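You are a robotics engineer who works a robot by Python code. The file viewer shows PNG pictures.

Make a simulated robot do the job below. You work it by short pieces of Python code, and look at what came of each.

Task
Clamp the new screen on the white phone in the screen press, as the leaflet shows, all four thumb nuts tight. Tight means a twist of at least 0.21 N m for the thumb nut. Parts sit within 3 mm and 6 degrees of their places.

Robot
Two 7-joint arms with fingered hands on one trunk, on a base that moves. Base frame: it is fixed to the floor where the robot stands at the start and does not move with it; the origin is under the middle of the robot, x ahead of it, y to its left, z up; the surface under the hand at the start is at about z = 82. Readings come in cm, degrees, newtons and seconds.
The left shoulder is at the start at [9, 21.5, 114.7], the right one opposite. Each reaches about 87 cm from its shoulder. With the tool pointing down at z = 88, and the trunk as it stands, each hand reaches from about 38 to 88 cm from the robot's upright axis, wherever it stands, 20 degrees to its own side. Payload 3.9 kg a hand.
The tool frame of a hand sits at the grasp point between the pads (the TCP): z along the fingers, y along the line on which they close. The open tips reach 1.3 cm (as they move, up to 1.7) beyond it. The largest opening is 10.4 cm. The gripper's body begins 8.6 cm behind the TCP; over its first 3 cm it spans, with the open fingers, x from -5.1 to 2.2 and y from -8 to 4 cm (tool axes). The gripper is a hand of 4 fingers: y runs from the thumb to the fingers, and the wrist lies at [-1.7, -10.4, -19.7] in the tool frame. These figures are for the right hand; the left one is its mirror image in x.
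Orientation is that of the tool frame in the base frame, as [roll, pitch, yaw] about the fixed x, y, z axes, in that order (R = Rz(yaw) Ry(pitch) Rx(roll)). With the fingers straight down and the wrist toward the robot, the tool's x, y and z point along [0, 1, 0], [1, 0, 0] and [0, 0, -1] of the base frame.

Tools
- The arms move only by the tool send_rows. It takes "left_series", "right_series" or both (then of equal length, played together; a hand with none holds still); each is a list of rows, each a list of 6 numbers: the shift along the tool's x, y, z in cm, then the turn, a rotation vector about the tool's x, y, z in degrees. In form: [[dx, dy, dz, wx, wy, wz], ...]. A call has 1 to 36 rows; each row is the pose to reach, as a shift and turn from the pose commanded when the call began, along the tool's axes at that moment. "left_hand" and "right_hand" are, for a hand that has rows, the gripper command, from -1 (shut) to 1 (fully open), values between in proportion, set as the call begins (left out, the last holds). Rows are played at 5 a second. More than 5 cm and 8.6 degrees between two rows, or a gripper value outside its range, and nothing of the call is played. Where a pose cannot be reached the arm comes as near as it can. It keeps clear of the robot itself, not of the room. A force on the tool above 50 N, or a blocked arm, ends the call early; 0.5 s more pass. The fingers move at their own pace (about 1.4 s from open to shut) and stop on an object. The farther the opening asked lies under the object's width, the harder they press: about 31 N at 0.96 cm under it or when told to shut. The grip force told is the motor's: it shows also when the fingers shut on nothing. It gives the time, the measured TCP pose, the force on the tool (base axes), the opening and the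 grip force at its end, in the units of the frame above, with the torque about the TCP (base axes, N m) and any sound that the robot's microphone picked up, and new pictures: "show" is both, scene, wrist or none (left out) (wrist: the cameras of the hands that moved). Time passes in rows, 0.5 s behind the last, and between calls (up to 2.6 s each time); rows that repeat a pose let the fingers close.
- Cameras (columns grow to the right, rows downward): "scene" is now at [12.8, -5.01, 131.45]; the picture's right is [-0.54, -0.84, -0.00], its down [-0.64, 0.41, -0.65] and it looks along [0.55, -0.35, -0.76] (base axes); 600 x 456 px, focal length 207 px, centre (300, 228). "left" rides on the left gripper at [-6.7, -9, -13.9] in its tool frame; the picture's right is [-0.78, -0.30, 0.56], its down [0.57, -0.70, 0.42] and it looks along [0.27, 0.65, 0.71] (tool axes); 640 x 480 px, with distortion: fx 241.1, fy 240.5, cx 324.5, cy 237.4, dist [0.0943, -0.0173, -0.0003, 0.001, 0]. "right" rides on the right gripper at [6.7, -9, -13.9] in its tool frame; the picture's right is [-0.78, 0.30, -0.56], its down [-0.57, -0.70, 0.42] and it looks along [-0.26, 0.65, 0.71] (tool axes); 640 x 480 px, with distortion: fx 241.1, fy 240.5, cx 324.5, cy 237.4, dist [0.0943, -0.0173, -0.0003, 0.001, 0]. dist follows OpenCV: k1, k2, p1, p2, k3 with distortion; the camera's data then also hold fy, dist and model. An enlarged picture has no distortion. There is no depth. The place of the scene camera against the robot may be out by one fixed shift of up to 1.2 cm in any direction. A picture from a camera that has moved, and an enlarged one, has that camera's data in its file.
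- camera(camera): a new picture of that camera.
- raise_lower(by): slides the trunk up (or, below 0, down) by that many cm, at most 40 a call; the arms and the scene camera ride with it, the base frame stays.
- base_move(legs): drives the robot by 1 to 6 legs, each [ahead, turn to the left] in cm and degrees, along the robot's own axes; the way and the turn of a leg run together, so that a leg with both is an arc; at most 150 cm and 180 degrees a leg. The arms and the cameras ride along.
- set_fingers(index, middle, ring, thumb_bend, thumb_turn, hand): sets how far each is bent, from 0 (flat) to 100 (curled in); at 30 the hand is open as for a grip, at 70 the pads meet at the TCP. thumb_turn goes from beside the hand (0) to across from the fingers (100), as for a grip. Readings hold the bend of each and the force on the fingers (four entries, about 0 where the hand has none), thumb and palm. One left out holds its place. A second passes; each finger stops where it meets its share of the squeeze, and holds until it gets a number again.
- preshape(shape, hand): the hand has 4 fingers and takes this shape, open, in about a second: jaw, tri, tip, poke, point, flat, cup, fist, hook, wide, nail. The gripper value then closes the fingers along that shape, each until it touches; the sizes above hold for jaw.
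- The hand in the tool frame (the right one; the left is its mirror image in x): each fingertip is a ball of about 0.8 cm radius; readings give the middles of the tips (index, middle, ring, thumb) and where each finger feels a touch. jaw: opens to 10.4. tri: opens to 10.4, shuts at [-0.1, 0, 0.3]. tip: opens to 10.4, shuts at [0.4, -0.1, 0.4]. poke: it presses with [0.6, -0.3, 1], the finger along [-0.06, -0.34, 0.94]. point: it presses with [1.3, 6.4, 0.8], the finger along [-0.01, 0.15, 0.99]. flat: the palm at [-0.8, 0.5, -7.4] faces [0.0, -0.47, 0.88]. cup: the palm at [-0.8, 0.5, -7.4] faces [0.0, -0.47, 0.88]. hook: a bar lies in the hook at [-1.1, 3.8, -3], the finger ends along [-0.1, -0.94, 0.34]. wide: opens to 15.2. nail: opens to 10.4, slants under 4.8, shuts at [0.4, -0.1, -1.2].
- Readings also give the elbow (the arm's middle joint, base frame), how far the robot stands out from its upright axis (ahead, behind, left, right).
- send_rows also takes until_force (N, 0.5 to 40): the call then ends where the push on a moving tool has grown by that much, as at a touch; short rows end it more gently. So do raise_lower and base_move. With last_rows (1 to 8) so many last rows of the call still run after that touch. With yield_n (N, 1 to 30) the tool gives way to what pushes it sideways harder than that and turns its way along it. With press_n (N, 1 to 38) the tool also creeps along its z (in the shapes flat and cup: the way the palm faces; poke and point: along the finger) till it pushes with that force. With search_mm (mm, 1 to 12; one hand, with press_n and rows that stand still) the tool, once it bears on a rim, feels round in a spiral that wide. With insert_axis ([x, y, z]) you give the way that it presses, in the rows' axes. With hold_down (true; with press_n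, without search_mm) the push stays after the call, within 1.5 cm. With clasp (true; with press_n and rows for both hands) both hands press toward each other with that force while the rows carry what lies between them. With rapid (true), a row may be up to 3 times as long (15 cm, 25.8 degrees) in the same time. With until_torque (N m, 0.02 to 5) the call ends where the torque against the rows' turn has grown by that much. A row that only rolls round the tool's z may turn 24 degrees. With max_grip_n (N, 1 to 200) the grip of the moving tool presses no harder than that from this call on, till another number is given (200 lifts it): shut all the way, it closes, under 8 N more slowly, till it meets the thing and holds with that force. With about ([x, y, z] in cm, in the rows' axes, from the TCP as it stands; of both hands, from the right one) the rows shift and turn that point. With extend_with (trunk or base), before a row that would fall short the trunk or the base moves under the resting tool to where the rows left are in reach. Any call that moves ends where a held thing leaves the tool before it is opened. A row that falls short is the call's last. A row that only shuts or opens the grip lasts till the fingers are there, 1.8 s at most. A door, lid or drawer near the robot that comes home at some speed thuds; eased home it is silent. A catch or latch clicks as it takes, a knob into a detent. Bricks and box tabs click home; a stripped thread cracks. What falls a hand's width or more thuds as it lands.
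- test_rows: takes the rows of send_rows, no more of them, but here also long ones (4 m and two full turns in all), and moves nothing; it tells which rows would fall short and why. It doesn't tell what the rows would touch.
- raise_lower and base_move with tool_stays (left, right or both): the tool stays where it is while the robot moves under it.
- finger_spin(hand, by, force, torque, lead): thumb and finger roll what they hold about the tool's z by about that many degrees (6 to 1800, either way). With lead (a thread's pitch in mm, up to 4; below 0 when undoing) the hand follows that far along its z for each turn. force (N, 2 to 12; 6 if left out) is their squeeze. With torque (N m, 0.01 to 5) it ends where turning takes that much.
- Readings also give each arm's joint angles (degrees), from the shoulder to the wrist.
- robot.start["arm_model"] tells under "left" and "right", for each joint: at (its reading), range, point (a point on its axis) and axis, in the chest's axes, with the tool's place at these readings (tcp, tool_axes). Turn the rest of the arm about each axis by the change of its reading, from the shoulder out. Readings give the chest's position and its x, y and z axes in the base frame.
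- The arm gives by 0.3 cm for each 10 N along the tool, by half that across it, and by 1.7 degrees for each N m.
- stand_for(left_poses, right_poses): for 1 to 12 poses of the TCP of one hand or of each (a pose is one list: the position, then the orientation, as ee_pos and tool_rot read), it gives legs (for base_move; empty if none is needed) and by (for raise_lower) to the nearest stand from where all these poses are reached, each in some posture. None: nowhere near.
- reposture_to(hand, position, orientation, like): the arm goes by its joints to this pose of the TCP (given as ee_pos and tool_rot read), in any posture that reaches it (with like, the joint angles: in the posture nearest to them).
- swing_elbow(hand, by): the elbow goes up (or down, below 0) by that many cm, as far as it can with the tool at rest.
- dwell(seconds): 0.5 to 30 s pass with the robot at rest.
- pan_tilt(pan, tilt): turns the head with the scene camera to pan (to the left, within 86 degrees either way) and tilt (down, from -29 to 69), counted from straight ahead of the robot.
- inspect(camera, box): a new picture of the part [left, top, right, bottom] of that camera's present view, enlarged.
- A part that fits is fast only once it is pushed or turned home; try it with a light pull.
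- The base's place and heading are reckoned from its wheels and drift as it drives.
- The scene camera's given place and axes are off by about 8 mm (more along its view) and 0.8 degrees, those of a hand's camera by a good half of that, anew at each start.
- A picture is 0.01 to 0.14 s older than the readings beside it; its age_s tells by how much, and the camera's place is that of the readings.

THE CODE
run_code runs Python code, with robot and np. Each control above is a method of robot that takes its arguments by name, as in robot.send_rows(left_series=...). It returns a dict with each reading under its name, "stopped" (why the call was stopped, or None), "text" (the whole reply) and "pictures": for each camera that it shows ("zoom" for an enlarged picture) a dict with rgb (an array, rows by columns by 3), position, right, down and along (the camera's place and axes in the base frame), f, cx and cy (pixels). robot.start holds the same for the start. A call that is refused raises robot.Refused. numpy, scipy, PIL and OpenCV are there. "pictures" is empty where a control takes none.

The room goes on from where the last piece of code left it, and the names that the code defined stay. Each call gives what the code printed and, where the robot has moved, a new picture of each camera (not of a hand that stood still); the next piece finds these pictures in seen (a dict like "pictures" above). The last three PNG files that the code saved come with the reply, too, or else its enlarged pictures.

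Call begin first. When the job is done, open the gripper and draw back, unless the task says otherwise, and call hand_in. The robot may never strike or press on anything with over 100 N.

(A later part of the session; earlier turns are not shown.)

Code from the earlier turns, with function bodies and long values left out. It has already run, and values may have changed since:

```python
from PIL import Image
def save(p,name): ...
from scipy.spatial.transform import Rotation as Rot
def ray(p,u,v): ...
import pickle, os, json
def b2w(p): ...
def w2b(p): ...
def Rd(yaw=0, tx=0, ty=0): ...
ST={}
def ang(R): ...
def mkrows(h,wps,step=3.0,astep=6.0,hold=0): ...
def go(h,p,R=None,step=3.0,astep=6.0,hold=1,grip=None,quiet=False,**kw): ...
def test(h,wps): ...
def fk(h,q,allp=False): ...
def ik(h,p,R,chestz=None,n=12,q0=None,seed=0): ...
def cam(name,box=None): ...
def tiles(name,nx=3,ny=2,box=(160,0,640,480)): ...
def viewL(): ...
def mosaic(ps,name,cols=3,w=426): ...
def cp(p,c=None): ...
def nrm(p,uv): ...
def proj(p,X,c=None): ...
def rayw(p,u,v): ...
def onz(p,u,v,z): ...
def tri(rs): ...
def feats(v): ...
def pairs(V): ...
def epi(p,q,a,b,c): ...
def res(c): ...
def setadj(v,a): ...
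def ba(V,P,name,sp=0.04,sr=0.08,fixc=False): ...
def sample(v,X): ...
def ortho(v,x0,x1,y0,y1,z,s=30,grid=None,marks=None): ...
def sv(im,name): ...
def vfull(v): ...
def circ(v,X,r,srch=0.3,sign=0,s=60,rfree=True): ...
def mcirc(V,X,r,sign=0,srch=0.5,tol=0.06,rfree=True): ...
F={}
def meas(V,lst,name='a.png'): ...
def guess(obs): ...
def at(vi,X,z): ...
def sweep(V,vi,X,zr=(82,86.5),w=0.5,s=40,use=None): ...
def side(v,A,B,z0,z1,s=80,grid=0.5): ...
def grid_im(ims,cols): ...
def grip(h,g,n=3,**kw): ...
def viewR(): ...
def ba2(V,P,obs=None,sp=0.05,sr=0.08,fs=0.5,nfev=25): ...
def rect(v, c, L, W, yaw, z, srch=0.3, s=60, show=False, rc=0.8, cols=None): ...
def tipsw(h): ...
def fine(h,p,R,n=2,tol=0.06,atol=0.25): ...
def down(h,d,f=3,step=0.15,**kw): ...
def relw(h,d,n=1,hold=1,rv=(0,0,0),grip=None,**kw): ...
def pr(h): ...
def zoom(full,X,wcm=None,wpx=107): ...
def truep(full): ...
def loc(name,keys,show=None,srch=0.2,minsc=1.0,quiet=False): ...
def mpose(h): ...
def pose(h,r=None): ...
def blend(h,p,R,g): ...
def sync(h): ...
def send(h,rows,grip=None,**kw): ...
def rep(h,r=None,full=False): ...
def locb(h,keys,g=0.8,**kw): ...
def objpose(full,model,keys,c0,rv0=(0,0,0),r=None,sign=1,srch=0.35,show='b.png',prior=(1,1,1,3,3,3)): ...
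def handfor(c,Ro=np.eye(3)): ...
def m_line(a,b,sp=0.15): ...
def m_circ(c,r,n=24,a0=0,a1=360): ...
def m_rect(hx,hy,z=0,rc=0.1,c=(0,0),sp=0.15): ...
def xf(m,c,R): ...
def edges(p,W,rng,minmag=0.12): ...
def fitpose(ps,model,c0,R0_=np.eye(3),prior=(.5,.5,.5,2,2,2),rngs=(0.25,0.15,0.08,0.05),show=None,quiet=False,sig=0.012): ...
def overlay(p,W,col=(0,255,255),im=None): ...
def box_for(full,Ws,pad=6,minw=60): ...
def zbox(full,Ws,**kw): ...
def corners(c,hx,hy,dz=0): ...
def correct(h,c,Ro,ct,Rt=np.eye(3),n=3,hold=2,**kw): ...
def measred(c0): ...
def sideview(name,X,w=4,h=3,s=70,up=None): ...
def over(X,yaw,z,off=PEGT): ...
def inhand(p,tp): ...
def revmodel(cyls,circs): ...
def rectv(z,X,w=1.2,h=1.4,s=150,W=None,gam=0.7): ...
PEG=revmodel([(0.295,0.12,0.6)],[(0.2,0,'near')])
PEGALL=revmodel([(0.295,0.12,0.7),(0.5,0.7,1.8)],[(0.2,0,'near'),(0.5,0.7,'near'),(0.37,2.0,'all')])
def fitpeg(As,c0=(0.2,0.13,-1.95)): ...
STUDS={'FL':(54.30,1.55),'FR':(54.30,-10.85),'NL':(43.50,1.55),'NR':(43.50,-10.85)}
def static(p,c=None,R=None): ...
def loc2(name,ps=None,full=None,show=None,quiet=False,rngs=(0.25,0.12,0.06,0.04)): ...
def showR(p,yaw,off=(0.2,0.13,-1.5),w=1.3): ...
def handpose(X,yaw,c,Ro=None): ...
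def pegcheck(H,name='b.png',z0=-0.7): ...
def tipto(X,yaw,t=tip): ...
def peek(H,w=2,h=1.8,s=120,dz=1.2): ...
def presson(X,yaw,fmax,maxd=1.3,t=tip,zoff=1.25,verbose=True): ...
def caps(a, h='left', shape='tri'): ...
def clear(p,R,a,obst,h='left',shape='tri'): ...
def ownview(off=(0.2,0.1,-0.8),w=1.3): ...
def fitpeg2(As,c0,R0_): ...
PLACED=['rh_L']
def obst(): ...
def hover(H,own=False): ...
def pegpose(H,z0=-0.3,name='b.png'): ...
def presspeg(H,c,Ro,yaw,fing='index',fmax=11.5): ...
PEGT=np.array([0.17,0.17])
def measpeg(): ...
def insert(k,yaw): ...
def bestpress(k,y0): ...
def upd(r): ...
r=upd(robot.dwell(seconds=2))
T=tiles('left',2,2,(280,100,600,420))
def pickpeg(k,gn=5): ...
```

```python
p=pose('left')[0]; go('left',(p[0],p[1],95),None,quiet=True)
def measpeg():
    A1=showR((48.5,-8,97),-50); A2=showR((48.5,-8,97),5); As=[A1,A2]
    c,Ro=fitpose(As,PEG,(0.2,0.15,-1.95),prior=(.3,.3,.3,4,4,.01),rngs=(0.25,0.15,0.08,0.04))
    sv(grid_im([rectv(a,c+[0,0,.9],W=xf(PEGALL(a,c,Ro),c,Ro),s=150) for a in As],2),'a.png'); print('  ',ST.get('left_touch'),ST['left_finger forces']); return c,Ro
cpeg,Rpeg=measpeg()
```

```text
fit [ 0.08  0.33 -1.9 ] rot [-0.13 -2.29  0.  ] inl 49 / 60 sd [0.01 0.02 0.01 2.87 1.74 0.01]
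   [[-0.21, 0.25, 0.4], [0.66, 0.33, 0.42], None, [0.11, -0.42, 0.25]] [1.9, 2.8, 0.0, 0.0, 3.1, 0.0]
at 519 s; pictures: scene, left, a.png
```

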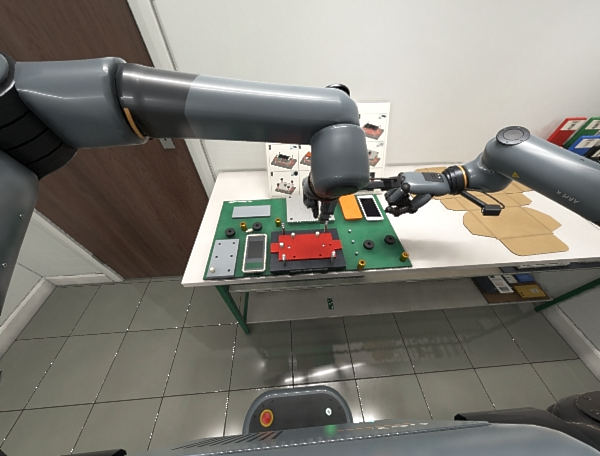

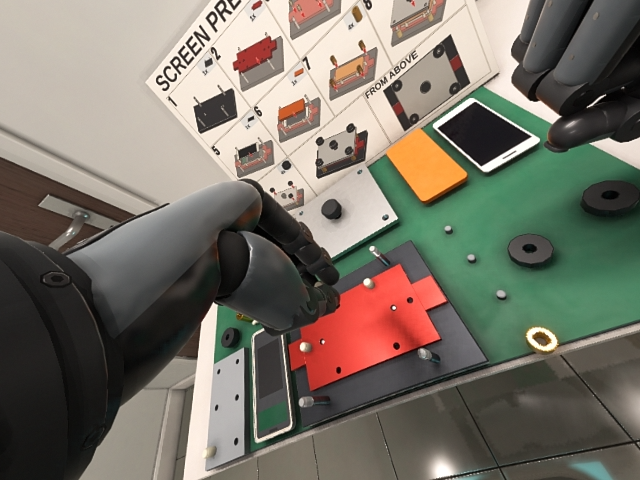

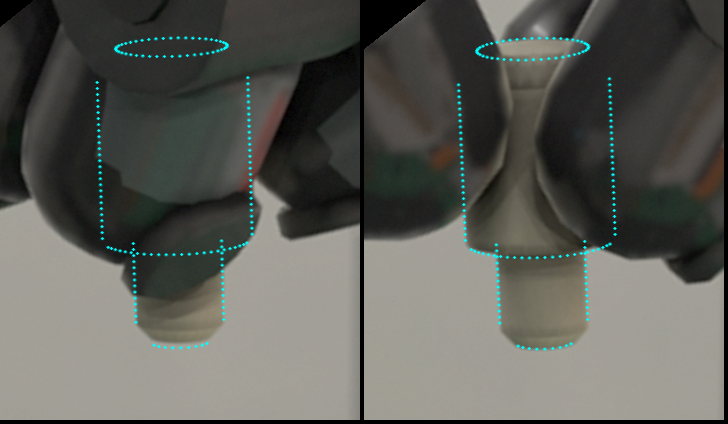

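```python
cpeg[1]=0.29
def insert(k,yaw):
    H=F[k]; print('  clearance',round(clear(*handpose(H+[0,0,-0.6],yaw,cpeg,Rpeg),1.9,obst()),2))
    go('left',*handpose(H+[0,0,6],yaw,cpeg,Rpeg),quiet=True)
    r=go('left',*handpose(H+[0,0,0.6],yaw,cpeg,Rpeg),step=0.8,until_force=3,quiet=True)
    if r['stopped']: return None
    X,c=hover(H); e=c-H; relw('left',(-e[0],-e[1],0.25-e[2]),2,2); X,c=hover(H)
    e=c-H; r=relw('left',(-e[0],-e[1],-0.5),10,0,until_force=2)
    X,c=hover(H)
    if X[2]-H[2]>-0.06: print('  on the rim?'); return None
    return pushin(H)
def pushin(H,n=7):
    out=[]
    for i in range(n):
        r=relw('left',(0,0,-0.1),2,2,**(dict(grip=-1,max_grip_n=10) if i==0 else {})); f=ST['left_mean force']; d=mpose('left')[0][2]+cpeg[2]-H[2]; out.append((f,round(float(d),2)))
        if f[2]>9.5: break
    print('  ',out,ST.get('left_touch')); sv(peek(H,1.6,1.5,120),'c.png')
    relw('left',(0,0,0.03*f[2]),2,2); grip('left',-0.55,6); relw('left',(0,0,2.6),5,1); sync('left')
    return pegpose(H)
res_=insert('rh_NL',5)
```

```text
clearance 1.11
  stem by hand [-0.03  0.02  0.56]  by cams [-0.07  0.04  0.59] tilt [-0.15  0.13]
  stem by hand [-0.01 -0.03  0.27]  by cams [-0.04 -0.03  0.26] tilt [-0.08  0.09]
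  stem by hand [ 0.09  0.02 -0.14]  by cams [ 0.03  0.04 -0.09] tilt [-0.11  0.07]
   [([-0.36, 0.16, 2.1], -0.27), ([0.56, 0.1, 3.59], -0.34), ([0.34, 0.02, 4.27], -0.38), ([0.03, -0.29, 5.12], -0.36), ([0.28, -0.37, 6.52], -0.59), ([-0.21, -0.23, 6.33], -0.62), ([-0.63, -0.26, 7.59], -0.59)] [[-0.25, 0.09, 0.36], [0.75, 0.37, 0.24], None, [0.12, -0.45, 0.24]]
  peg rel. seat [ 0.01 -0.01  0.32] tilt [-1.93  1.61] 204
at 537 s; pictures: scene, left, c.png, b.png
```

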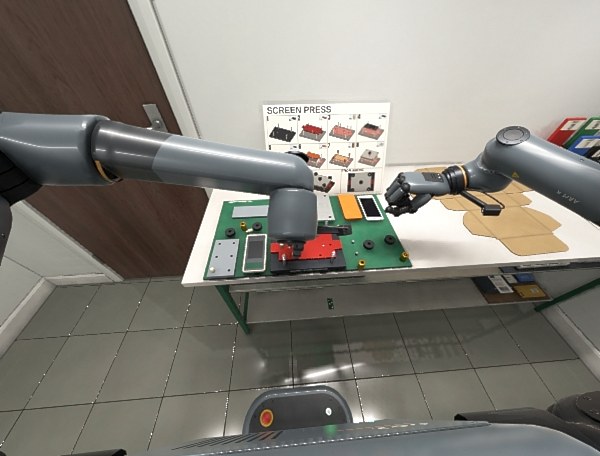

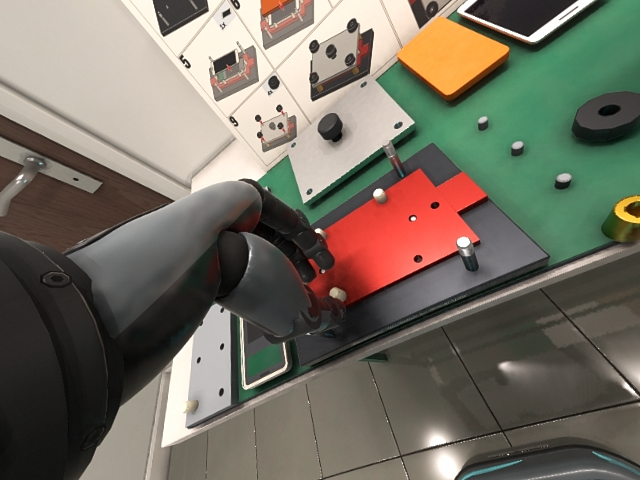

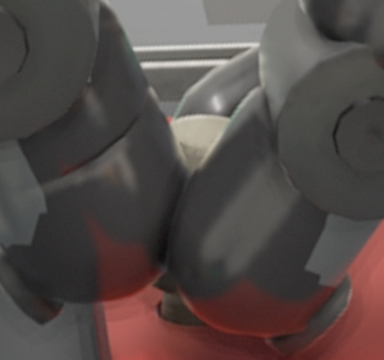

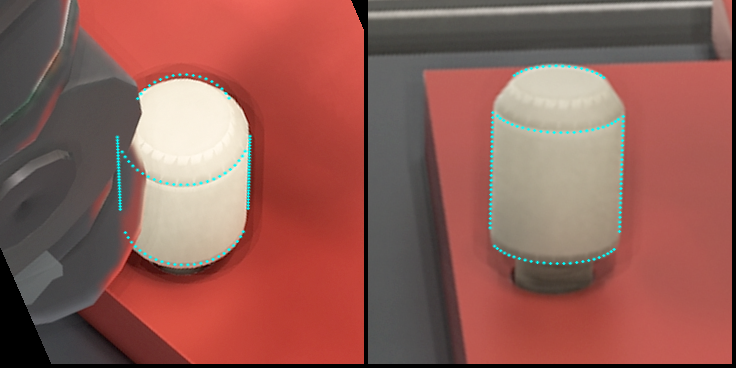

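```python
H=F['rh_NL']; y,fing=bestpress('rh_NL',5)
c,Ro=presspeg(H,*res_,y,fing); PLACED.append('rh_NL'); os.replace('b.png','c.png')
if abs(c[2]-H[2]+0.7)<0.06 and pickpeg('pg5'):
    p=pose('left')[0]; go('left',(p[0]+2,p[1],95),None,quiet=True); cpeg,Rpeg=measpeg()
sv(np.array(Image.open('c.png')),'c.png')
```

```text
press with (0.9, 'middle', 5, 2.1)
  touch True [None, [1.08, 1.56, 1.28], None, None] -0.031106327196198436
   [-0.05, 0.29, 2.32]
  press [(3.92, 87.9), (5.68, 87.86), (7.52, 87.96), (7.25, 87.73), (8.17, 87.69), (10.06, 87.59), (12.01, 87.55)]
  peg rel. seat [ 0.01  0.04 -0.02] tilt [-0.61  0.14] 228
  loc left [43.23 19.88 87.08] [-0.17  0.    0.36] adj [-0.03  0.   -0.03  0.    0.   -0.01]
  loc left [43.25 19.89 85.61] [-0.21  0.04 -0.15] adj [ 0.09 -0.01  0.06 -0.04 -0.06 -0.04]
  z [43.22 19.86 85.28] touch [[-0.17, 0.29, 0.54], [0.65, 0.44, 0.43], None, [0.08, -0.43, 0.24]] [2.7, 2.3, 0.1, 0.1, 3.8, 0.0] [0.08, -0.37, 0.09] [[-0.76, 0.66, 0.42], [1.09, 0.76, 0.4], [2.95, -0.63, -6.23], [-0.08, -0.92, 0.35]]
  held [[-0.2, 0.28, 0.38], [0.61, 0.36, 0.41], None, [0.05, -0.41, 0.25]] [2.3, 2.6, 0.0, 0.0, 3.8, 0.0]
  fit [ 0.15  0.15 -2.04] rot [-2.69 -0.2   0.  ] inl 62 / 66 sd [0.01 0.02 0.01 2.63 1.76 0.01]
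   [[-0.15, 0.3, 0.39], [0.64, 0.44, 0.41], None, [0.08, -0.28, 0.3]] [2.8, 3.9, 0.1, 0.0, 5.0, 0.0]
at 574 s; pictures: scene, left, a.png, c.png
```

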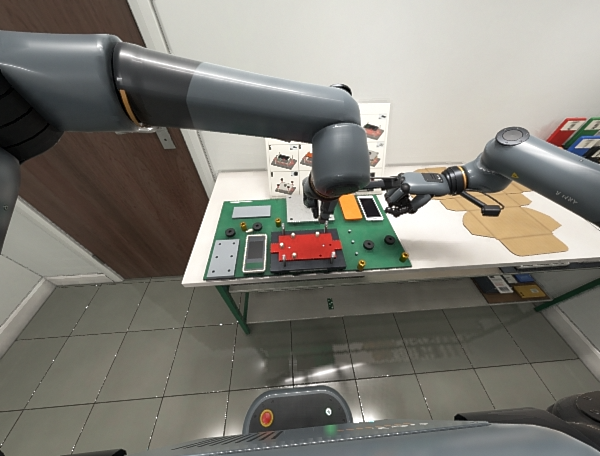

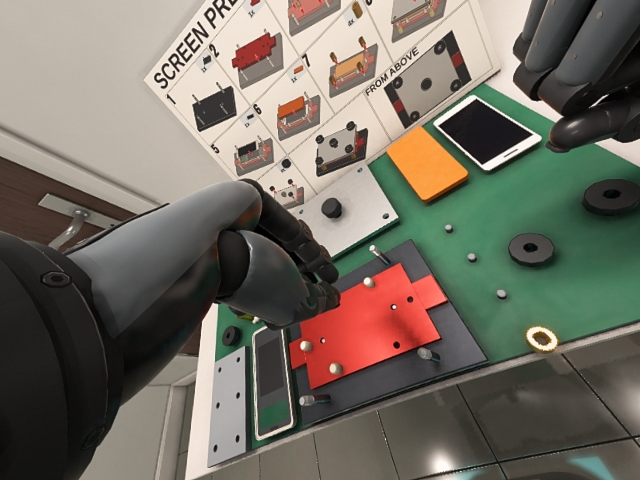

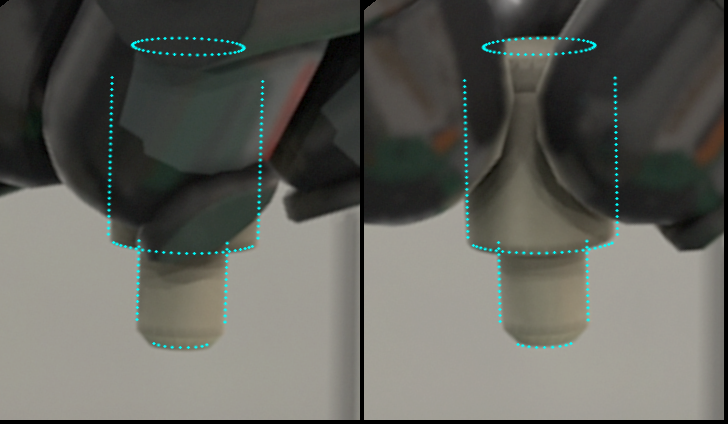

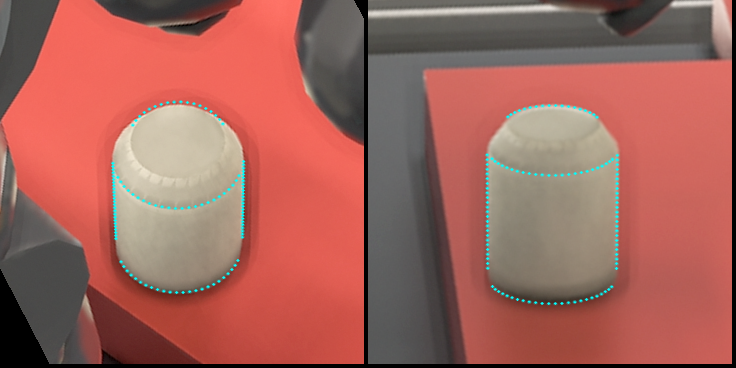

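```python
cpeg[1]=0.18; Rpeg=Rot.from_rotvec([-1.2,0,0],degrees=True).as_matrix()
res_=insert('rh_NR',-15)
```

```text
clearance 1.51
  stem by hand [-0.01 -0.02  0.6 ]  by cams [-0.03 -0.01  0.62] tilt [-0.18  0.14]
  stem by hand [0.03 0.06 0.26]  by cams [0.01 0.06 0.26] tilt [-0.14  0.13]
  stem by hand [ 0.03 -0.04 -0.09]  by cams [-0.01 -0.01 -0.06] tilt [-0.12  0.16]
   [([-0.07, 0.04, 2.13], -0.29), ([1.05, 0.2, 3.36], -0.21), ([0.43, -0.28, 3.94], -0.25), ([0.56, 0.34, 5.19], -0.4), ([0.71, 0.44, 5.75], -0.45), ([0.46, -0.16, 5.83], -0.55), ([0.35, 0.43, 6.96], -0.51)] [[-0.39, 0.26, 0.25], [0.55, 0.51, 0.24], None, [0.12, -0.21, 0.27]]
  peg rel. seat [0.   0.   0.33] tilt [-0.94  5.27] 231
at 593 s; pictures: scene, left, c.png, b.png
```

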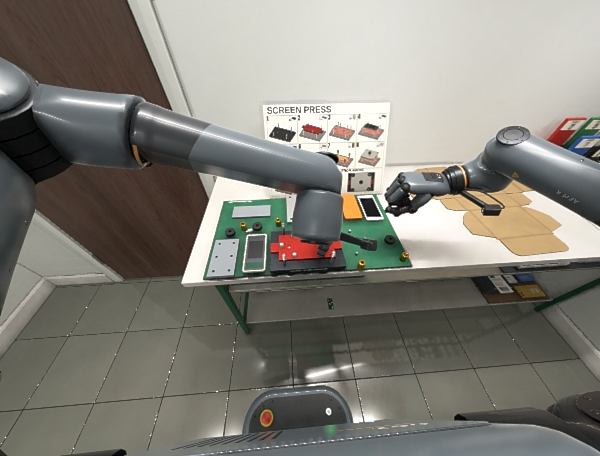

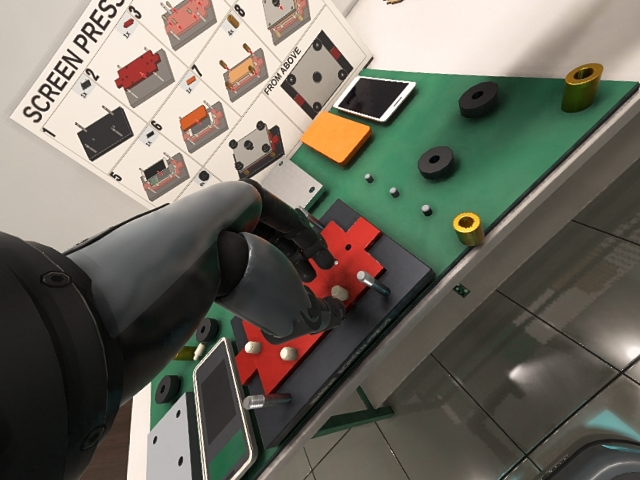

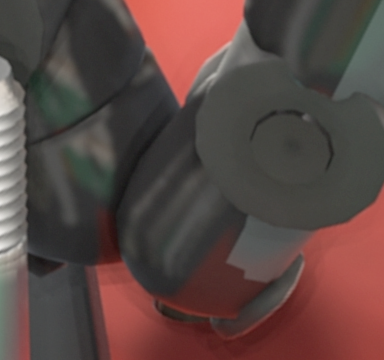

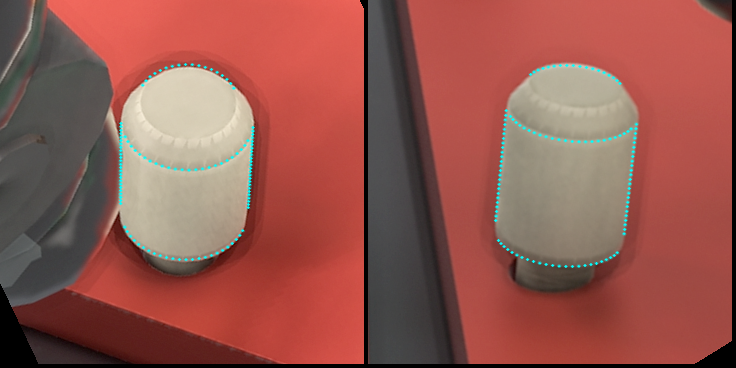

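```python
H=F['rh_NR']; y,fing=bestpress('rh_NR',-15)
c,Ro=presspeg(H,*res_,y,fing); PLACED.append('rh_NR')
p=pose('left')[0]; go('left',(p[0],p[1],94),None,quiet=True)
go('left',(57,17,92),Rd(10,10,0),quiet=True)
KL=['st_FL','th_NL','th_FL','rd_L','n1','sp2','n2']
v1=locb('left',KL); z1=zbox(v1,corners(np.array([57.5,12,83]),3,4.5,2.4),pad=0); save(z1,'a.png')
go('left',(60,12,92),Rd(-20,-10,0),quiet=True)
v2=locb('left',KL); z2=zbox(v2,corners(np.array([57.5,12,83]),3,4.5,2.4),pad=0); save(z2,'c.png')
```

```text
press with (1.0, 'index', -15, 2.11)
  touch True [[-1.32, 1.93, 1.25], None, None, None] -0.09869036907414852
   [-0.16, -0.3, 1.4]
  !! off by [-0.   -0.13  0.57]
  press [(3.78, 87.99), (5.72, 88.1), (6.86, 88.12), (6.66, 87.76), (7.54, 87.84), (9.16, 87.67), (11.88, 87.72)]
  peg rel. seat [0.01 0.01 0.01] tilt [0.29 0.4 ] 225
  loc left [56.99 17.07 92.2 ] [10.   10.07  0.26] adj [-0.07  0.05  0.11  0.03 -0.01  0.01]
  loc left [59.91 11.99 92.04] [-20.01  -9.92  -0.07] adj [ 0.02 -0.06  0.06  0.    0.01  0.02]
at 615 s; pictures: scene, left, b.png, a.png, c.png
```

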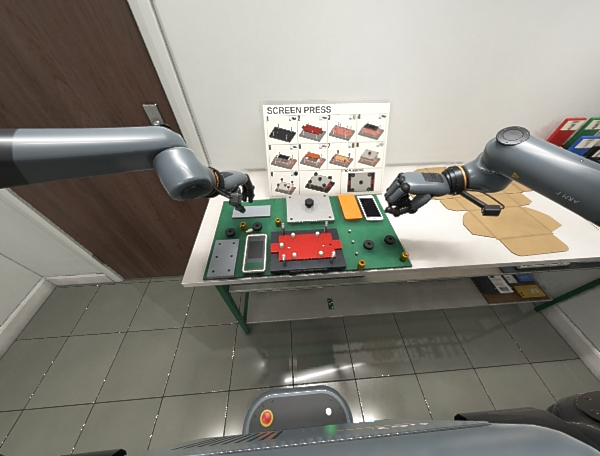

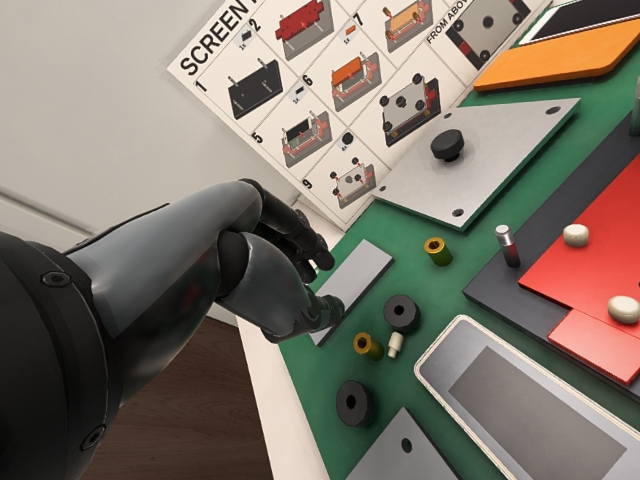

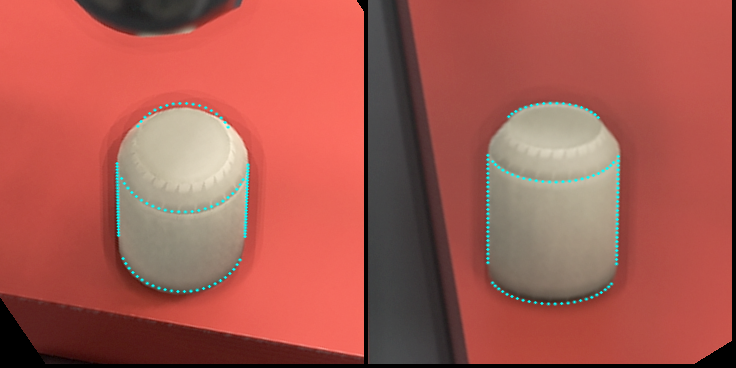

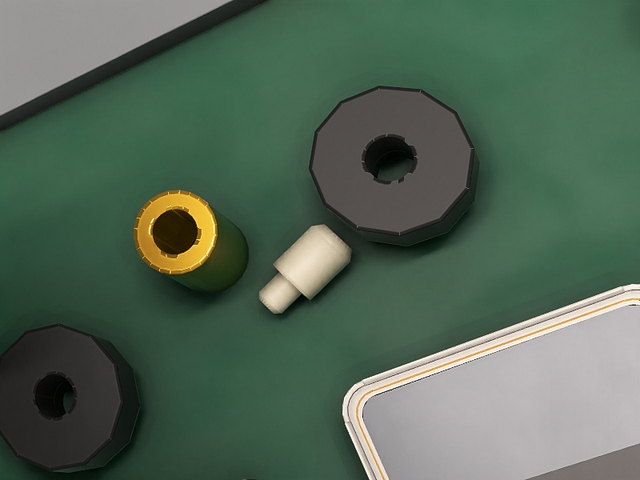

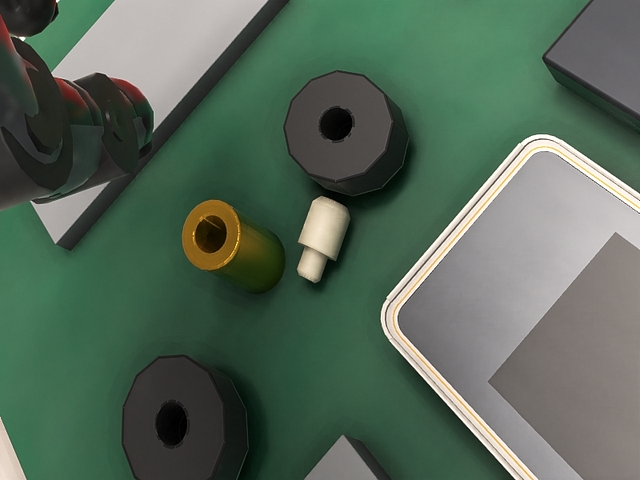

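```python
def gv(a): return (a-0.85)/2.6-1   # gripper value for ball half-distance a (approx.)
print(gv(2.75))
NUTT=np.array([0.12,0.05])
grip('left',gv(2.75),4); print(ST['left_fingertips'])
go('left',*over(F['n2'],35,90,NUTT),quiet=True); go('left',*over(F['n2'],35,86.6,NUTT),quiet=True,step=1)
locb('left',['st_FL','th_NL','th_FL','sp2','n2'])
r=go('left',*over(F['n2'],35,84.55,NUTT),step=0.25,until_force=2.5)
if not r['stopped']:
    r=grip('left',-1,9,max_grip_n=6); rep('left',r,True)
save(cam('left',[230,190,430,360]),'a.png')
```

```text
-0.2692307692307693
[[-0.88, 2.56, 0.37], [1.05, 2.64, 0.4], [3.07, -0.72, -5.32], [0.04, -2.79, 0.25]]
  loc left [58.5   9.66 86.57] [35.02 -0.1  -0.19] adj [ 0.11  0.14  0.01  0.06 -0.06  0.06]
left: est=[58.43  9.53 84.54] p=[58.44  9.45 84.44] ang=[35.  -0.1 -0.1] F=[ 0.23 -0.55  0.2 ] T=[ 0.   -0.01 -0.01] open=3.65 grip=0.1
left: est=[58.43  9.53 84.54] p=[58.44  9.44 84.45] ang=[35.  -0.1 -0.2] F=[-1.01  0.34 -0.1 ] T=[ 0.01 -0.04 -0.03] open=2.22 grip=6.3
   q=[92.6, 47.8, -95.0, 93.5, -117.6, 78.4, -73.5] elbow=[ 35.5   33.12 118.12] chestz=111.7
   ff=[2.7, 3.1, 0.0, 0.1, 5.7, 0.0] bend=[62.0, 61.0, 100.0, 61.0, 100.0] tips=[[-0.76, 1.75, 0.38], [1.04, 1.91, 0.43], [3.0, -0.39, -6.5], [0.04, -1.89, 0.34]]
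   left_mean force: [0.06, 0.15, 0.02] | left_touch: [[-0.46, 1.26, 0.38], [0.97, 1.29, 0.41], -, [0.26, -1.28, 0.33]] | right_mean force: [-0.08, 0.03, -0.03]
at 625 s; pictures: scene, left, a.png
```

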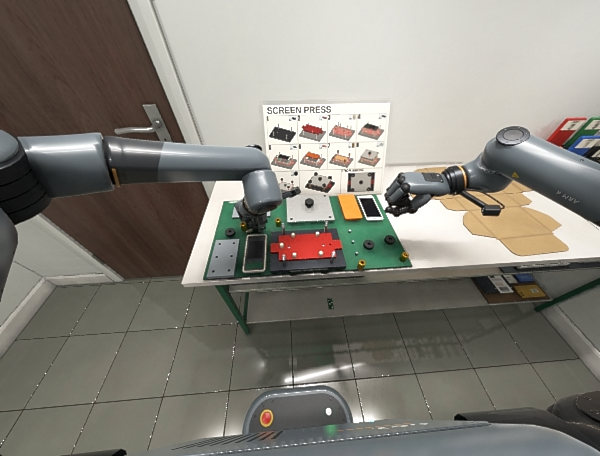

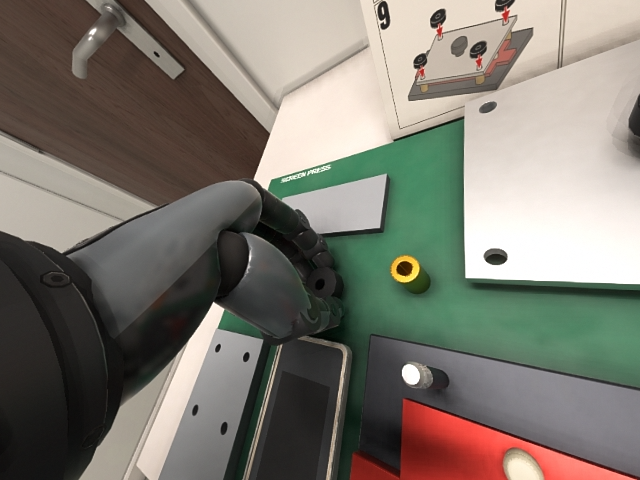

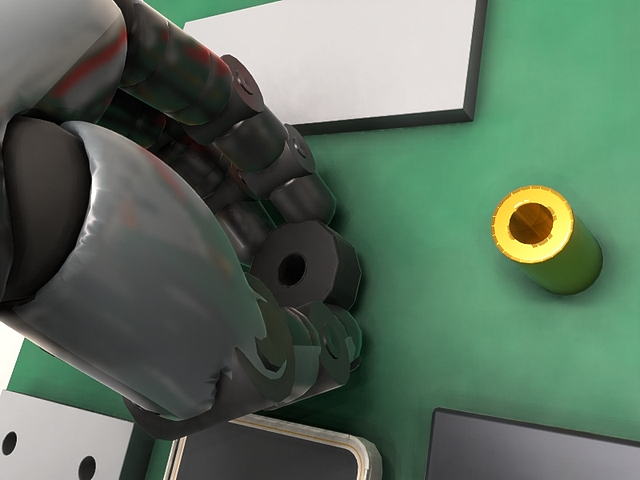

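```python
relw('left',(0,0,2.2),5,0)
go('left',*over((66.1,13.5),0,86.8,NUTT),step=1.5,quiet=True)
r=relw('left',(0,0,-1.7),20,1,until_force=1.5); rep('left',r)
grip('left',gv(2.75),5); relw('left',(0,0,4),5,1); sync('left')
go('left',(58,16,92),Rd(10,10,0),quiet=True)
F['n2']=np.array([66.1,13.5,85.35])
v1=locb('left',['st_FL','th_NL','th_FL','rd_L','n1','sp2']); z1=zbox(v1,corners(np.array([57.3,12,83]),1.7,1.7,1),pad=0)
save(zbox(v1,corners(np.array([61,12,83]),7,5,2),pad=0),'c.png')
go('left',(60,12,92),Rd(-20,-10,0),quiet=True)
v2=locb('left',['st_FL','th_NL','th_FL','rd_L','n1','sp2']); z2=zbox(v2,corners(np.array([57.3,12,83]),1.7,1.7,1),pad=0)
PEGL=revmodel([(0.295,0.12,0.65),(0.5,0.75,1.75)],[])
def axisR(a):
    a=np.array(a,float); a/=np.linalg.norm(a); return Rot.align_vectors([a],[[0,0,1]])[0].as_matrix()
def PEGLY(p,c,R):
    o=R.T@(cp(p)[0]-c); out=[PEGL(p,c,R)]; ad=np.degrees(np.arctan2(o[1],o[0]))
    out.append(m_circ((0,0,0.7),0.5,24,ad-70,ad+70)); out.append(m_circ((0,0,1.78),0.5,24,ad-70,ad+70)); out.append(m_circ((0,0,1.98),0.375,16,ad-70,ad+70)); out.append(m_circ((0,0,0),0.2,10,ad-70,ad+70))
    return np.vstack(out)
cL,RL=fitpose([z1,z2],PEGLY,(56.93,13.0,83.4),axisR((0.38,-0.92,0)),prior=(.4,.4,.1,5,5,10),rngs=(0.3,0.2,0.1,0.05,0.04),show='a.png'); print(RL[:,2],cL+RL[:,2]*1.25)
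```

```text
left: est=[66.04 13.35 85.32] p=[66.09 13.22 85.32] ang=[ 0.1  0.1 -0.2] F=[-0.27 -0.65  1.6 ] T=[-0.01 -0.02 -0.02] open=1.93 grip=5.8
   left_touch: [[-0.41, 1.33, 0.36], [0.99, 1.27, 0.42], -, [0.22, -1.36, 0.31]] | stopped in row 21 (left hand): the force on the tool changed by as much as was asked; the commanded pose now lies on the row's line, as far along as the tool got
  loc left [57.86 15.99 92.13] [ 9.82  9.95 -0.29] adj [ 0.03 -0.05  0.08 -0.02 -0.04  0.04]
  loc left [60.11 12.   91.99] [-19.88  -9.99   0.45] adj [ 0.05  0.05  0.06  0.04 -0.03  0.01]
  fit [56.89 13.08 83.45] rot [83.39 34.36 -0.07] inl 247 / 268 sd [0.01 0.   0.02 2.07 4.63 0.39]
[ 0.38 -0.92 -0.  ] [57.36 11.92 83.45]
at 639 s; pictures: scene, left, c.png, a.png
```

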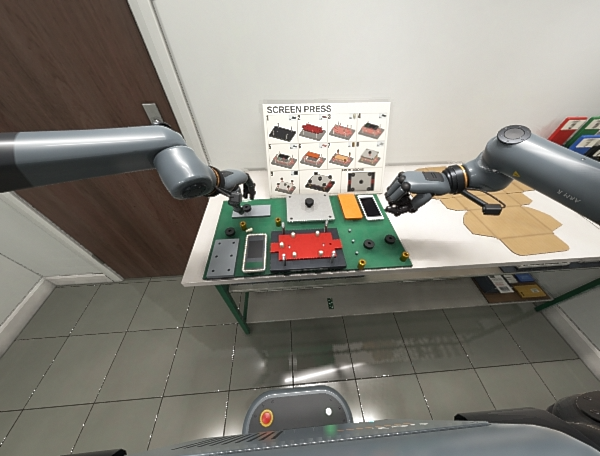

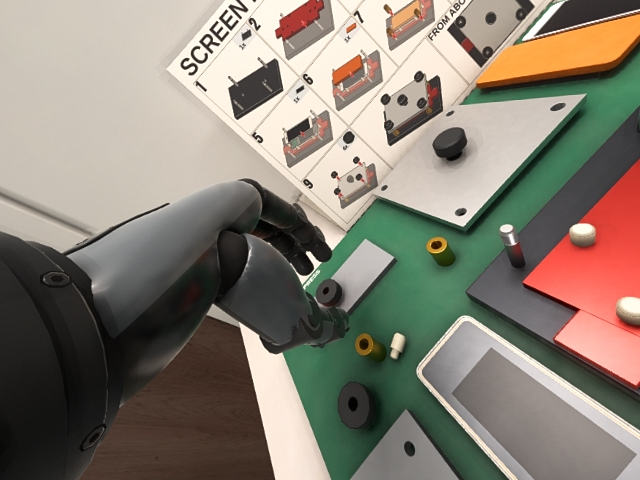

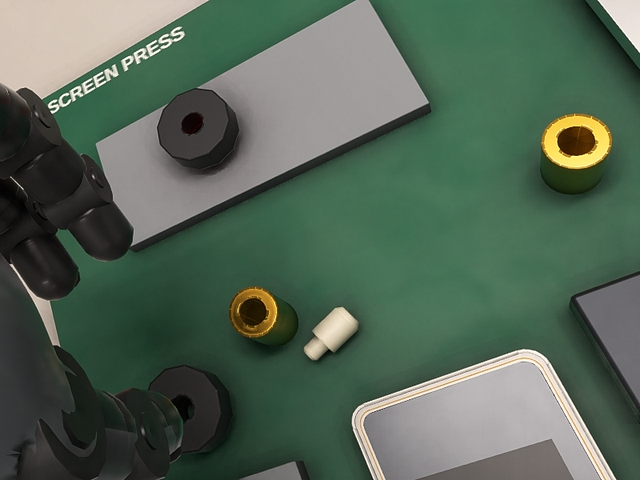

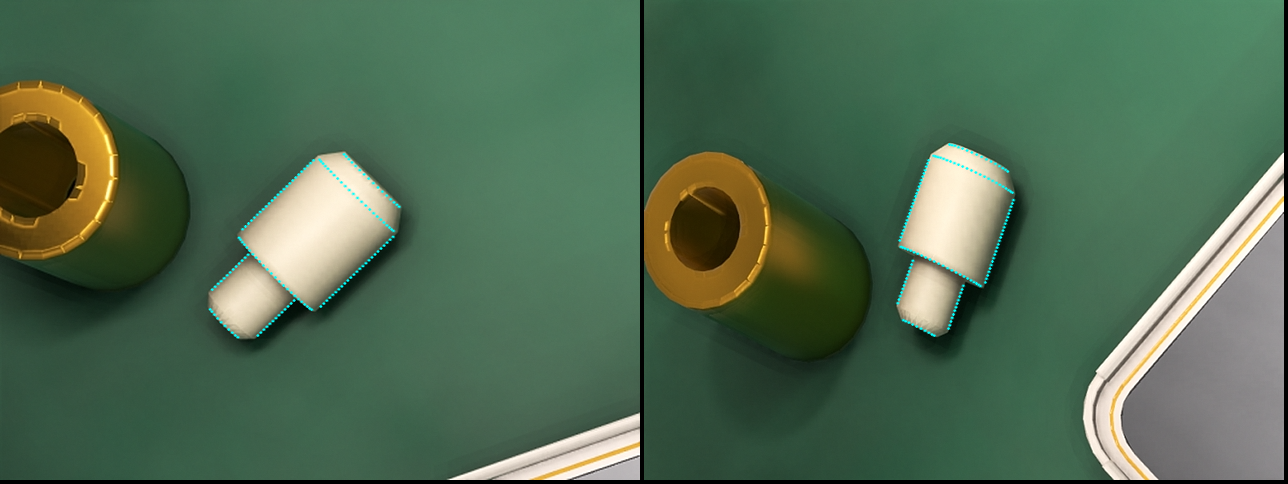

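```python
UT=np.array([-0.8,2.35,0.1]); UT/=np.linalg.norm(UT); PCT=np.array([-0.42,-0.03,0.36])
def leanR(az,lean):
    # pinch line along azimuth az; lean>0: fingers point toward the left of the pinch line
    zt=np.array([0,0,1.])-UT*UT[2]; zt/=np.linalg.norm(zt); Bt=np.c_[np.cross(UT,zt),UT,zt]
    u=np.array([np.cos(np.radians(az)),np.sin(np.radians(az)),0]); s=np.array([-u[1],u[0],0])
    z=-np.array([0,0,1.])*np.cos(np.radians(lean))+s*np.sin(np.radians(lean))
    return np.c_[np.cross(u,z),u,z]@Bt.T
def pinchpose(X,az,lean):
    R=leanR(az,lean); return np.array(X,float)-R@PCT,R
def caps2(a):
    C=[((-0.8,a,0.4),(-0.9,a+0.95,-1.15),0.8,'idx'),((-0.9,a+0.95,-1.15),(-1,a*0.7+2.4,-3.7),0.95,'idx2'),((-1,a*0.7+2.4,-3.7),(-1.2,3.0,-8),1.1,'idx3'),
       ((0,-a,0.32),(0,-a-1.0,-1.6),0.83,'th'),((0,-a-1.2,-1.9),(0,-a*0.7-2.6,-4.8),1.15,'th2'),((0,-a*0.7-2.6,-4.8),(0,-5,-9),1.9,'th3'),
       ((3,2.3,-4.2),(3,-0.5,-4.2),0.95,'ring'),((3,2.3,-4.2),(3.3,3,-8),1.1,'ring2'),((1.1,2.3,-3.4),(1.1,0,-3.4),0.95,'mid'),
       ((-0.5,2,-10),(-0.5,-6,-10),2.1,'body'),((3.1,2,-10),(3.1,-6,-10),2.1,'body2'),((-6.7,-9,-13.9),(-7.2,-10.3,-15.3),2.2,'cam'),((1.7,-10.4,-19.7),(1.5,-5,-12.5),4,'wrist')]
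    return C
CYL={f'stud{k}':(np.array(s_),0.4,89.06) for k,s_ in STUDS.items()}
CYL.update({k:(F[k][:2],0.5,86.6) for k in PLACED}); CYL.update(sp1=(F['sp1'][:2],0.8,85.4),sp2=(F['sp2'][:2],0.8,85.4),n1=(F['n1'][:2],1.55,84.6),n2=(F['n2'][:2],1.55,85.4),knob=(F['knob'][:2],1.5,87.1))
BOX=dict(phone=((42.4,54.83),(6.6,12.45),84.47),base=((42.1,55.7),(-14.7,5.4),84.47),red=((44.6,53.1),(-14.4,5.1),85.3),block=((42,53.9),(14.7,21.6),83.93),rest=((63.2,68.6),(5.8,18.3),83.72),top=((59.2,72.6),(-14.7,0.35),84.52),mat=((42,72.8),(-33,22.8),82.93),table=((41.7,95),(-100,27),82.6))
def clear2(p,R,a,n=6,C=None):
    out=[]
    for A,B,r,nm in (C or caps2(a)):
        P=p+(np.array(A)+np.linspace(0,1,10)[:,None]*(np.array(B)-np.array(A)))@R.T
        for k,(c,rr,zt) in CYL.items():
            out.append((round(float((np.hypot(np.maximum(np.linalg.norm(P[:,:2]-c,axis=1)-rr,0),np.maximum(P[:,2]-zt,0))-r).min()),2),nm,k))
        for k,(xr,yr,zt) in BOX.items():
            d=np.c_[np.maximum(np.maximum(xr[0]-P[:,0],P[:,0]-xr[1]),0),np.maximum(np.maximum(yr[0]-P[:,1],P[:,1]-yr[1]),0),np.maximum(P[:,2]-zt,0)]
            out.append((round(float((np.linalg.norm(d,axis=1)-r).min()),2),nm,k))
    return sorted(out)[:n]
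PX=cL+RL[:,2]*1.33; PX[2]=83.8
for az in(12,17,22):
    for lean in(30,35,42):
        print(az,lean,clear2(*pinchpose(PX,az,lean),1.45,7))
for az,lean in[(15,-55),(-15,-55),(40,-55),(15,-50)]:
    print('ins',az,lean,clear2(*pinchpose((47.88,20.03,84.75),az,lean),1.45,5))
W=[pinchpose(PX+[0,0,5],15,35),pinchpose(PX,15,35),pinchpose(PX+[0,0,5],15,35),pinchpose((50,19,89),15,0),pinchpose((47.88,20.03,88),15,-55),pinchpose((47.88,20.03,84.7),15,-55)]
print(test('left',W))
for w in W[1],W[-1]: print([(round(o[0]),o[1].round(),o[2].round()) for o in ik('left',*w,n=6,q0=ST['left_joint angles'])][:3])
```

```text
12 30 [(-0.15, 'th', 'phone'), (-0.15, 'th2', 'phone'), (-0.01, 'th', 'mat'), (0.04, 'idx', 'sp1'), (0.15, 'idx', 'mat'), (0.32, 'th', 'table'), (0.48, 'idx', 'table')]
12 35 [(-0.28, 'th2', 'phone'), (-0.18, 'th', 'phone'), (-0.01, 'th', 'mat'), (0.04, 'idx', 'sp1'), (0.15, 'idx', 'mat'), (0.32, 'th', 'table'), (0.48, 'body', 'studFL')]
12 42 [(-0.69, 'body', 'studFL'), (-0.46, 'th2', 'phone'), (-0.23, 'th', 'phone'), (-0.01, 'th', 'mat'), (0.06, 'idx', 'sp1'), (0.08, 'cam', 'rh_FR'), (0.16, 'idx', 'mat')]
17 30 [(-0.1, 'idx', 'sp1'), (-0.1, 'th2', 'phone'), (-0.04, 'th', 'phone'), (-0.01, 'th', 'mat'), (0.15, 'idx', 'mat'), (0.32, 'th', 'table'), (0.48, 'idx', 'table')]
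17 35 [(-0.2, 'th2', 'phone'), (-0.09, 'idx', 'sp1'), (-0.05, 'th', 'phone'), (-0.01, 'th', 'mat'), (0.08, 'body', 'studFL'), (0.15, 'idx', 'mat'), (0.32, 'th', 'table')]
17 42 [(-1.13, 'body', 'studFL'), (-0.35, 'th2', 'phone'), (-0.08, 'idx', 'sp1'), (-0.08, 'th', 'phone'), (-0.08, 'th3', 'studFL'), (-0.01, 'th', 'mat'), (0.16, 'idx', 'mat')]
22 30 [(-0.23, 'idx', 'sp1'), (-0.01, 'th', 'mat'), (-0.01, 'th2', 'phone'), (0.09, 'th', 'phone'), (0.15, 'idx', 'mat'), (0.32, 'idx2', 'sp1'), (0.32, 'th', 'table')]
22 35 [(-0.22, 'idx', 'sp1'), (-0.09, 'th2', 'phone'), (-0.06, 'body', 'studFL'), (-0.01, 'th', 'mat'), (0.09, 'th', 'phone'), (0.15, 'idx', 'mat'), (0.32, 'th', 'table')]
22 42 [(-1.13, 'body', 'studFL'), (-0.21, 'idx', 'sp1'), (-0.19, 'th2', 'phone'), (-0.1, 'th3', 'studFL'), (-0.01, 'th', 'mat'), (0.09, 'th', 'phone'), (0.16, 'idx', 'mat')]
ins 15 -55 [(-0.06, 'idx', 'block'), (0.03, 'th', 'block'), (0.42, 'ring2', 'table'), (0.57, 'ring', 'table'), (0.61, 'idx2', 'block')]
ins -15 -55 [(-0.06, 'idx', 'block'), (0.03, 'th', 'block'), (0.42, 'ring2', 'table'), (0.52, 'idx2', 'block'), (0.57, 'ring', 'table')]
ins 40 -55 [(-0.06, 'idx', 'block'), (0.03, 'th', 'block'), (0.42, 'ring2', 'table'), (0.57, 'ring', 'table'), (0.78, 'ring', 'block')]
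ins 15 -50 [(-0.06, 'idx', 'block'), (0.02, 'th', 'block'), (0.71, 'idx2', 'block'), (0.94, 'idx', 'mat'), (0.95, 'ring2', 'table')]
every row is in reach
left fingertips at the last pose, as now bent (base frame): [[54.6, -0.1, 84.3], [54.1, 1.1, 82.7], [50.8, 6.6, 85.4], [49.1, 0.1, 85.0]]
[(24, array([ 108.,   23., -119.,   77., -105.,   91.,  -85.]), array([ 37.,  20., 121.])), (8, array([  30.,   -7.,  -30.,   78.,  -51., -107.,   44.]), array([23., 16., 88.]))]
[(22, array([ -13.,   83.,   -9.,  122., -116.,   23.,  -90.]), array([  7.,  51., 107.])), (18, array([  11.,   99.,  -35.,  126., -131.,   15.,  -61.]), array([ 11.,  51., 115.])), (9, array([-17.,  82., -21., 135.,  16., -25., 130.]), array([  5.,  51., 106.]))]
at 639 s; pictures: scene
```

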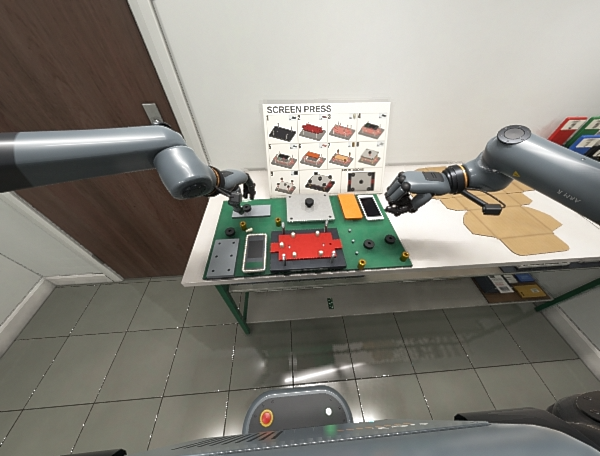

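```python
go('left',(58,13,93),Rd(20),quiet=True)
upd(robot.preshape(shape='tip',hand='left')); grip('left',-0.79,10,max_grip_n=4); print(ST['left_fingertips'],ST['left_opening'])
AZ,LEAN=16,30
print(clear2(*pinchpose(PX,AZ,LEAN),1.3,8))
go('left',*pinchpose(PX+[0,0,7],AZ,LEAN),quiet=True)
r=go('left',*pinchpose(PX+[0,0,3],AZ,LEAN),step=1,until_force=3); rep('left',full=True)
KL=['st_FL','th_NL','th_FL','sp2','n1','sp1']
v1=locb('left',KL,show='c.png'); print(tipsw('left')[[0,3]])
z=zbox(v1,corners(np.array([57.3,12,83]),3,3,4.5),pad=0); sv(overlay(z,xf(PEGLY(z,cL,RL),cL,RL)),'a.png')
```

```text
[[-0.82, 1.21, 0.4], [1.06, -0.21, -4.6], [2.95, -0.67, -5.27], [-0.04, -1.39, 0.29]] 1.04
[(-0.03, 'th2', 'phone'), (-0.02, 'idx', 'sp1'), (0.02, 'th', 'mat'), (0.06, 'th', 'phone'), (0.12, 'idx', 'mat'), (0.35, 'th', 'table'), (0.45, 'idx', 'table'), (0.53, 'idx2', 'sp1')]
left: est=[57.21 11.96 87.29] p=[57.18 11.92 87.25] ang=[ 34.01 -11.61  27.71] F=[-0.62  0.71 -0.3 ] T=[ 0.03 -0.02  0.02] open=1.04 grip=0.0
left: est=[57.21 11.96 87.29] p=[57.18 11.92 87.25] ang=[ 34.01 -11.61  27.71] F=[-0.62  0.71 -0.3 ] T=[ 0.03 -0.02  0.02] open=1.04 grip=0.0
   q=[97.8, 34.5, -98.9, 83.9, -119.3, 101.4, -87.8] elbow=[ 37.19  25.87 118.93] chestz=111.45
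   ff=[0.0, 0.1, 0.0, 0.0, 0.0, 0.1] bend=[66.0, 93.0, 95.0, 66.0, 100.0] tips=[[-0.82, 1.21, 0.4], [1.06, -0.21, -4.6], [2.95, -0.67, -5.27], [-0.04, -1.39, 0.29]]
  loc left [57.32 12.07 87.24] [ 33.87 -11.6   27.57] adj [ 0.16  0.09  0.05 -0.02 -0.05  0.03]
[[58.72 12.27 86.76]
 [56.13 11.46 86.71]]
at 649 s; pictures: scene, left, c.png, a.png
```

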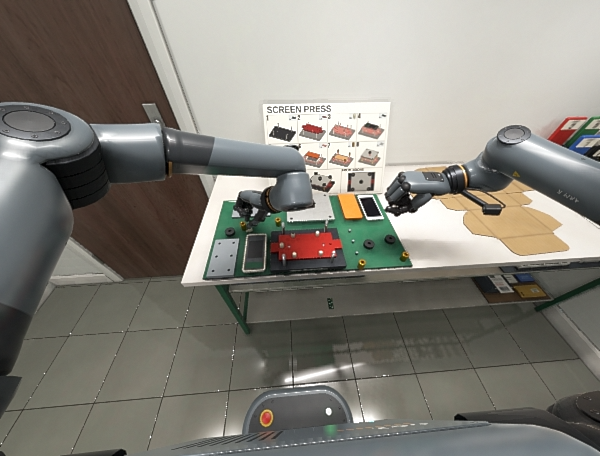

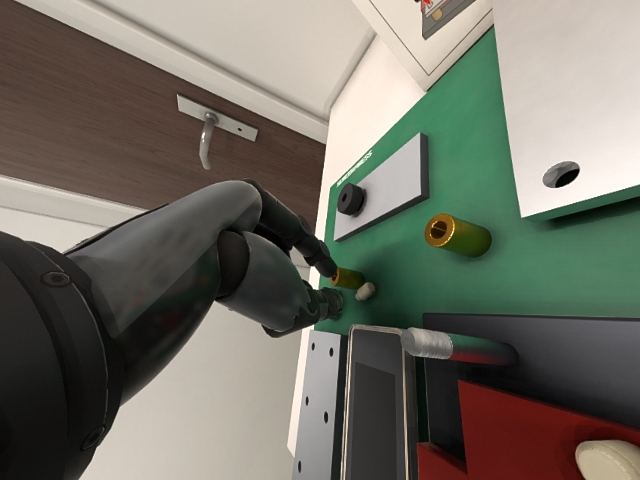

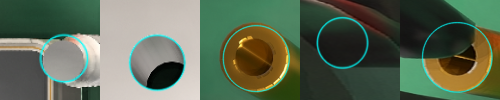

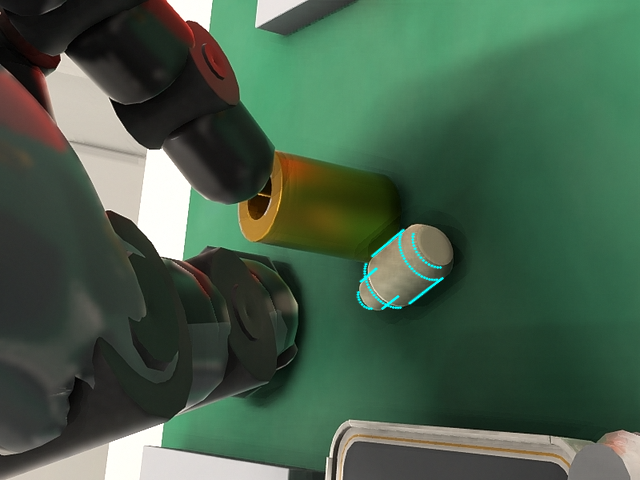

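```python
r=go('left',*pinchpose(PX+[0,0,1.2],AZ,LEAN),step=0.25,until_force=2); print(tipsw('left')[[0,3]])
save(cam('left',[270,220,410,340]),'c.png')
if not r['stopped']:
    r=go('left',*pinchpose(PX+[0,0,-0.15],AZ,LEAN),step=0.08,until_force=1.5,hold=0); print(tipsw('left')[[0,3]])
upd(robot.dwell(seconds=0.5)); print(ST['left_mean force'],ST['left_finger forces'],ST.get('left_touch'))
save(cam('left',[270,220,410,340]),'a.png')
```

```text
left: est=[57.26 12.01 86.33] p=[57.26 11.92 86.33] ang=[ 33.87 -11.7   27.81] F=[-0.15 -0.17  0.5 ] T=[-0.02  0.05  0.  ] open=1.04 grip=0.1
   stopped in row 5 (left hand): the force on the tool changed by as much as was asked; the commanded pose now lies on the row's line, as far along as the tool got
[[58.68 12.24 85.84]
 [56.09 11.42 85.79]]
[0.09, -0.08, 0.58] [0.1, 0.0, 0.1, 0.0, 0.1, 0.1] None
at 651 s; pictures: scene, left, c.png, a.png
```

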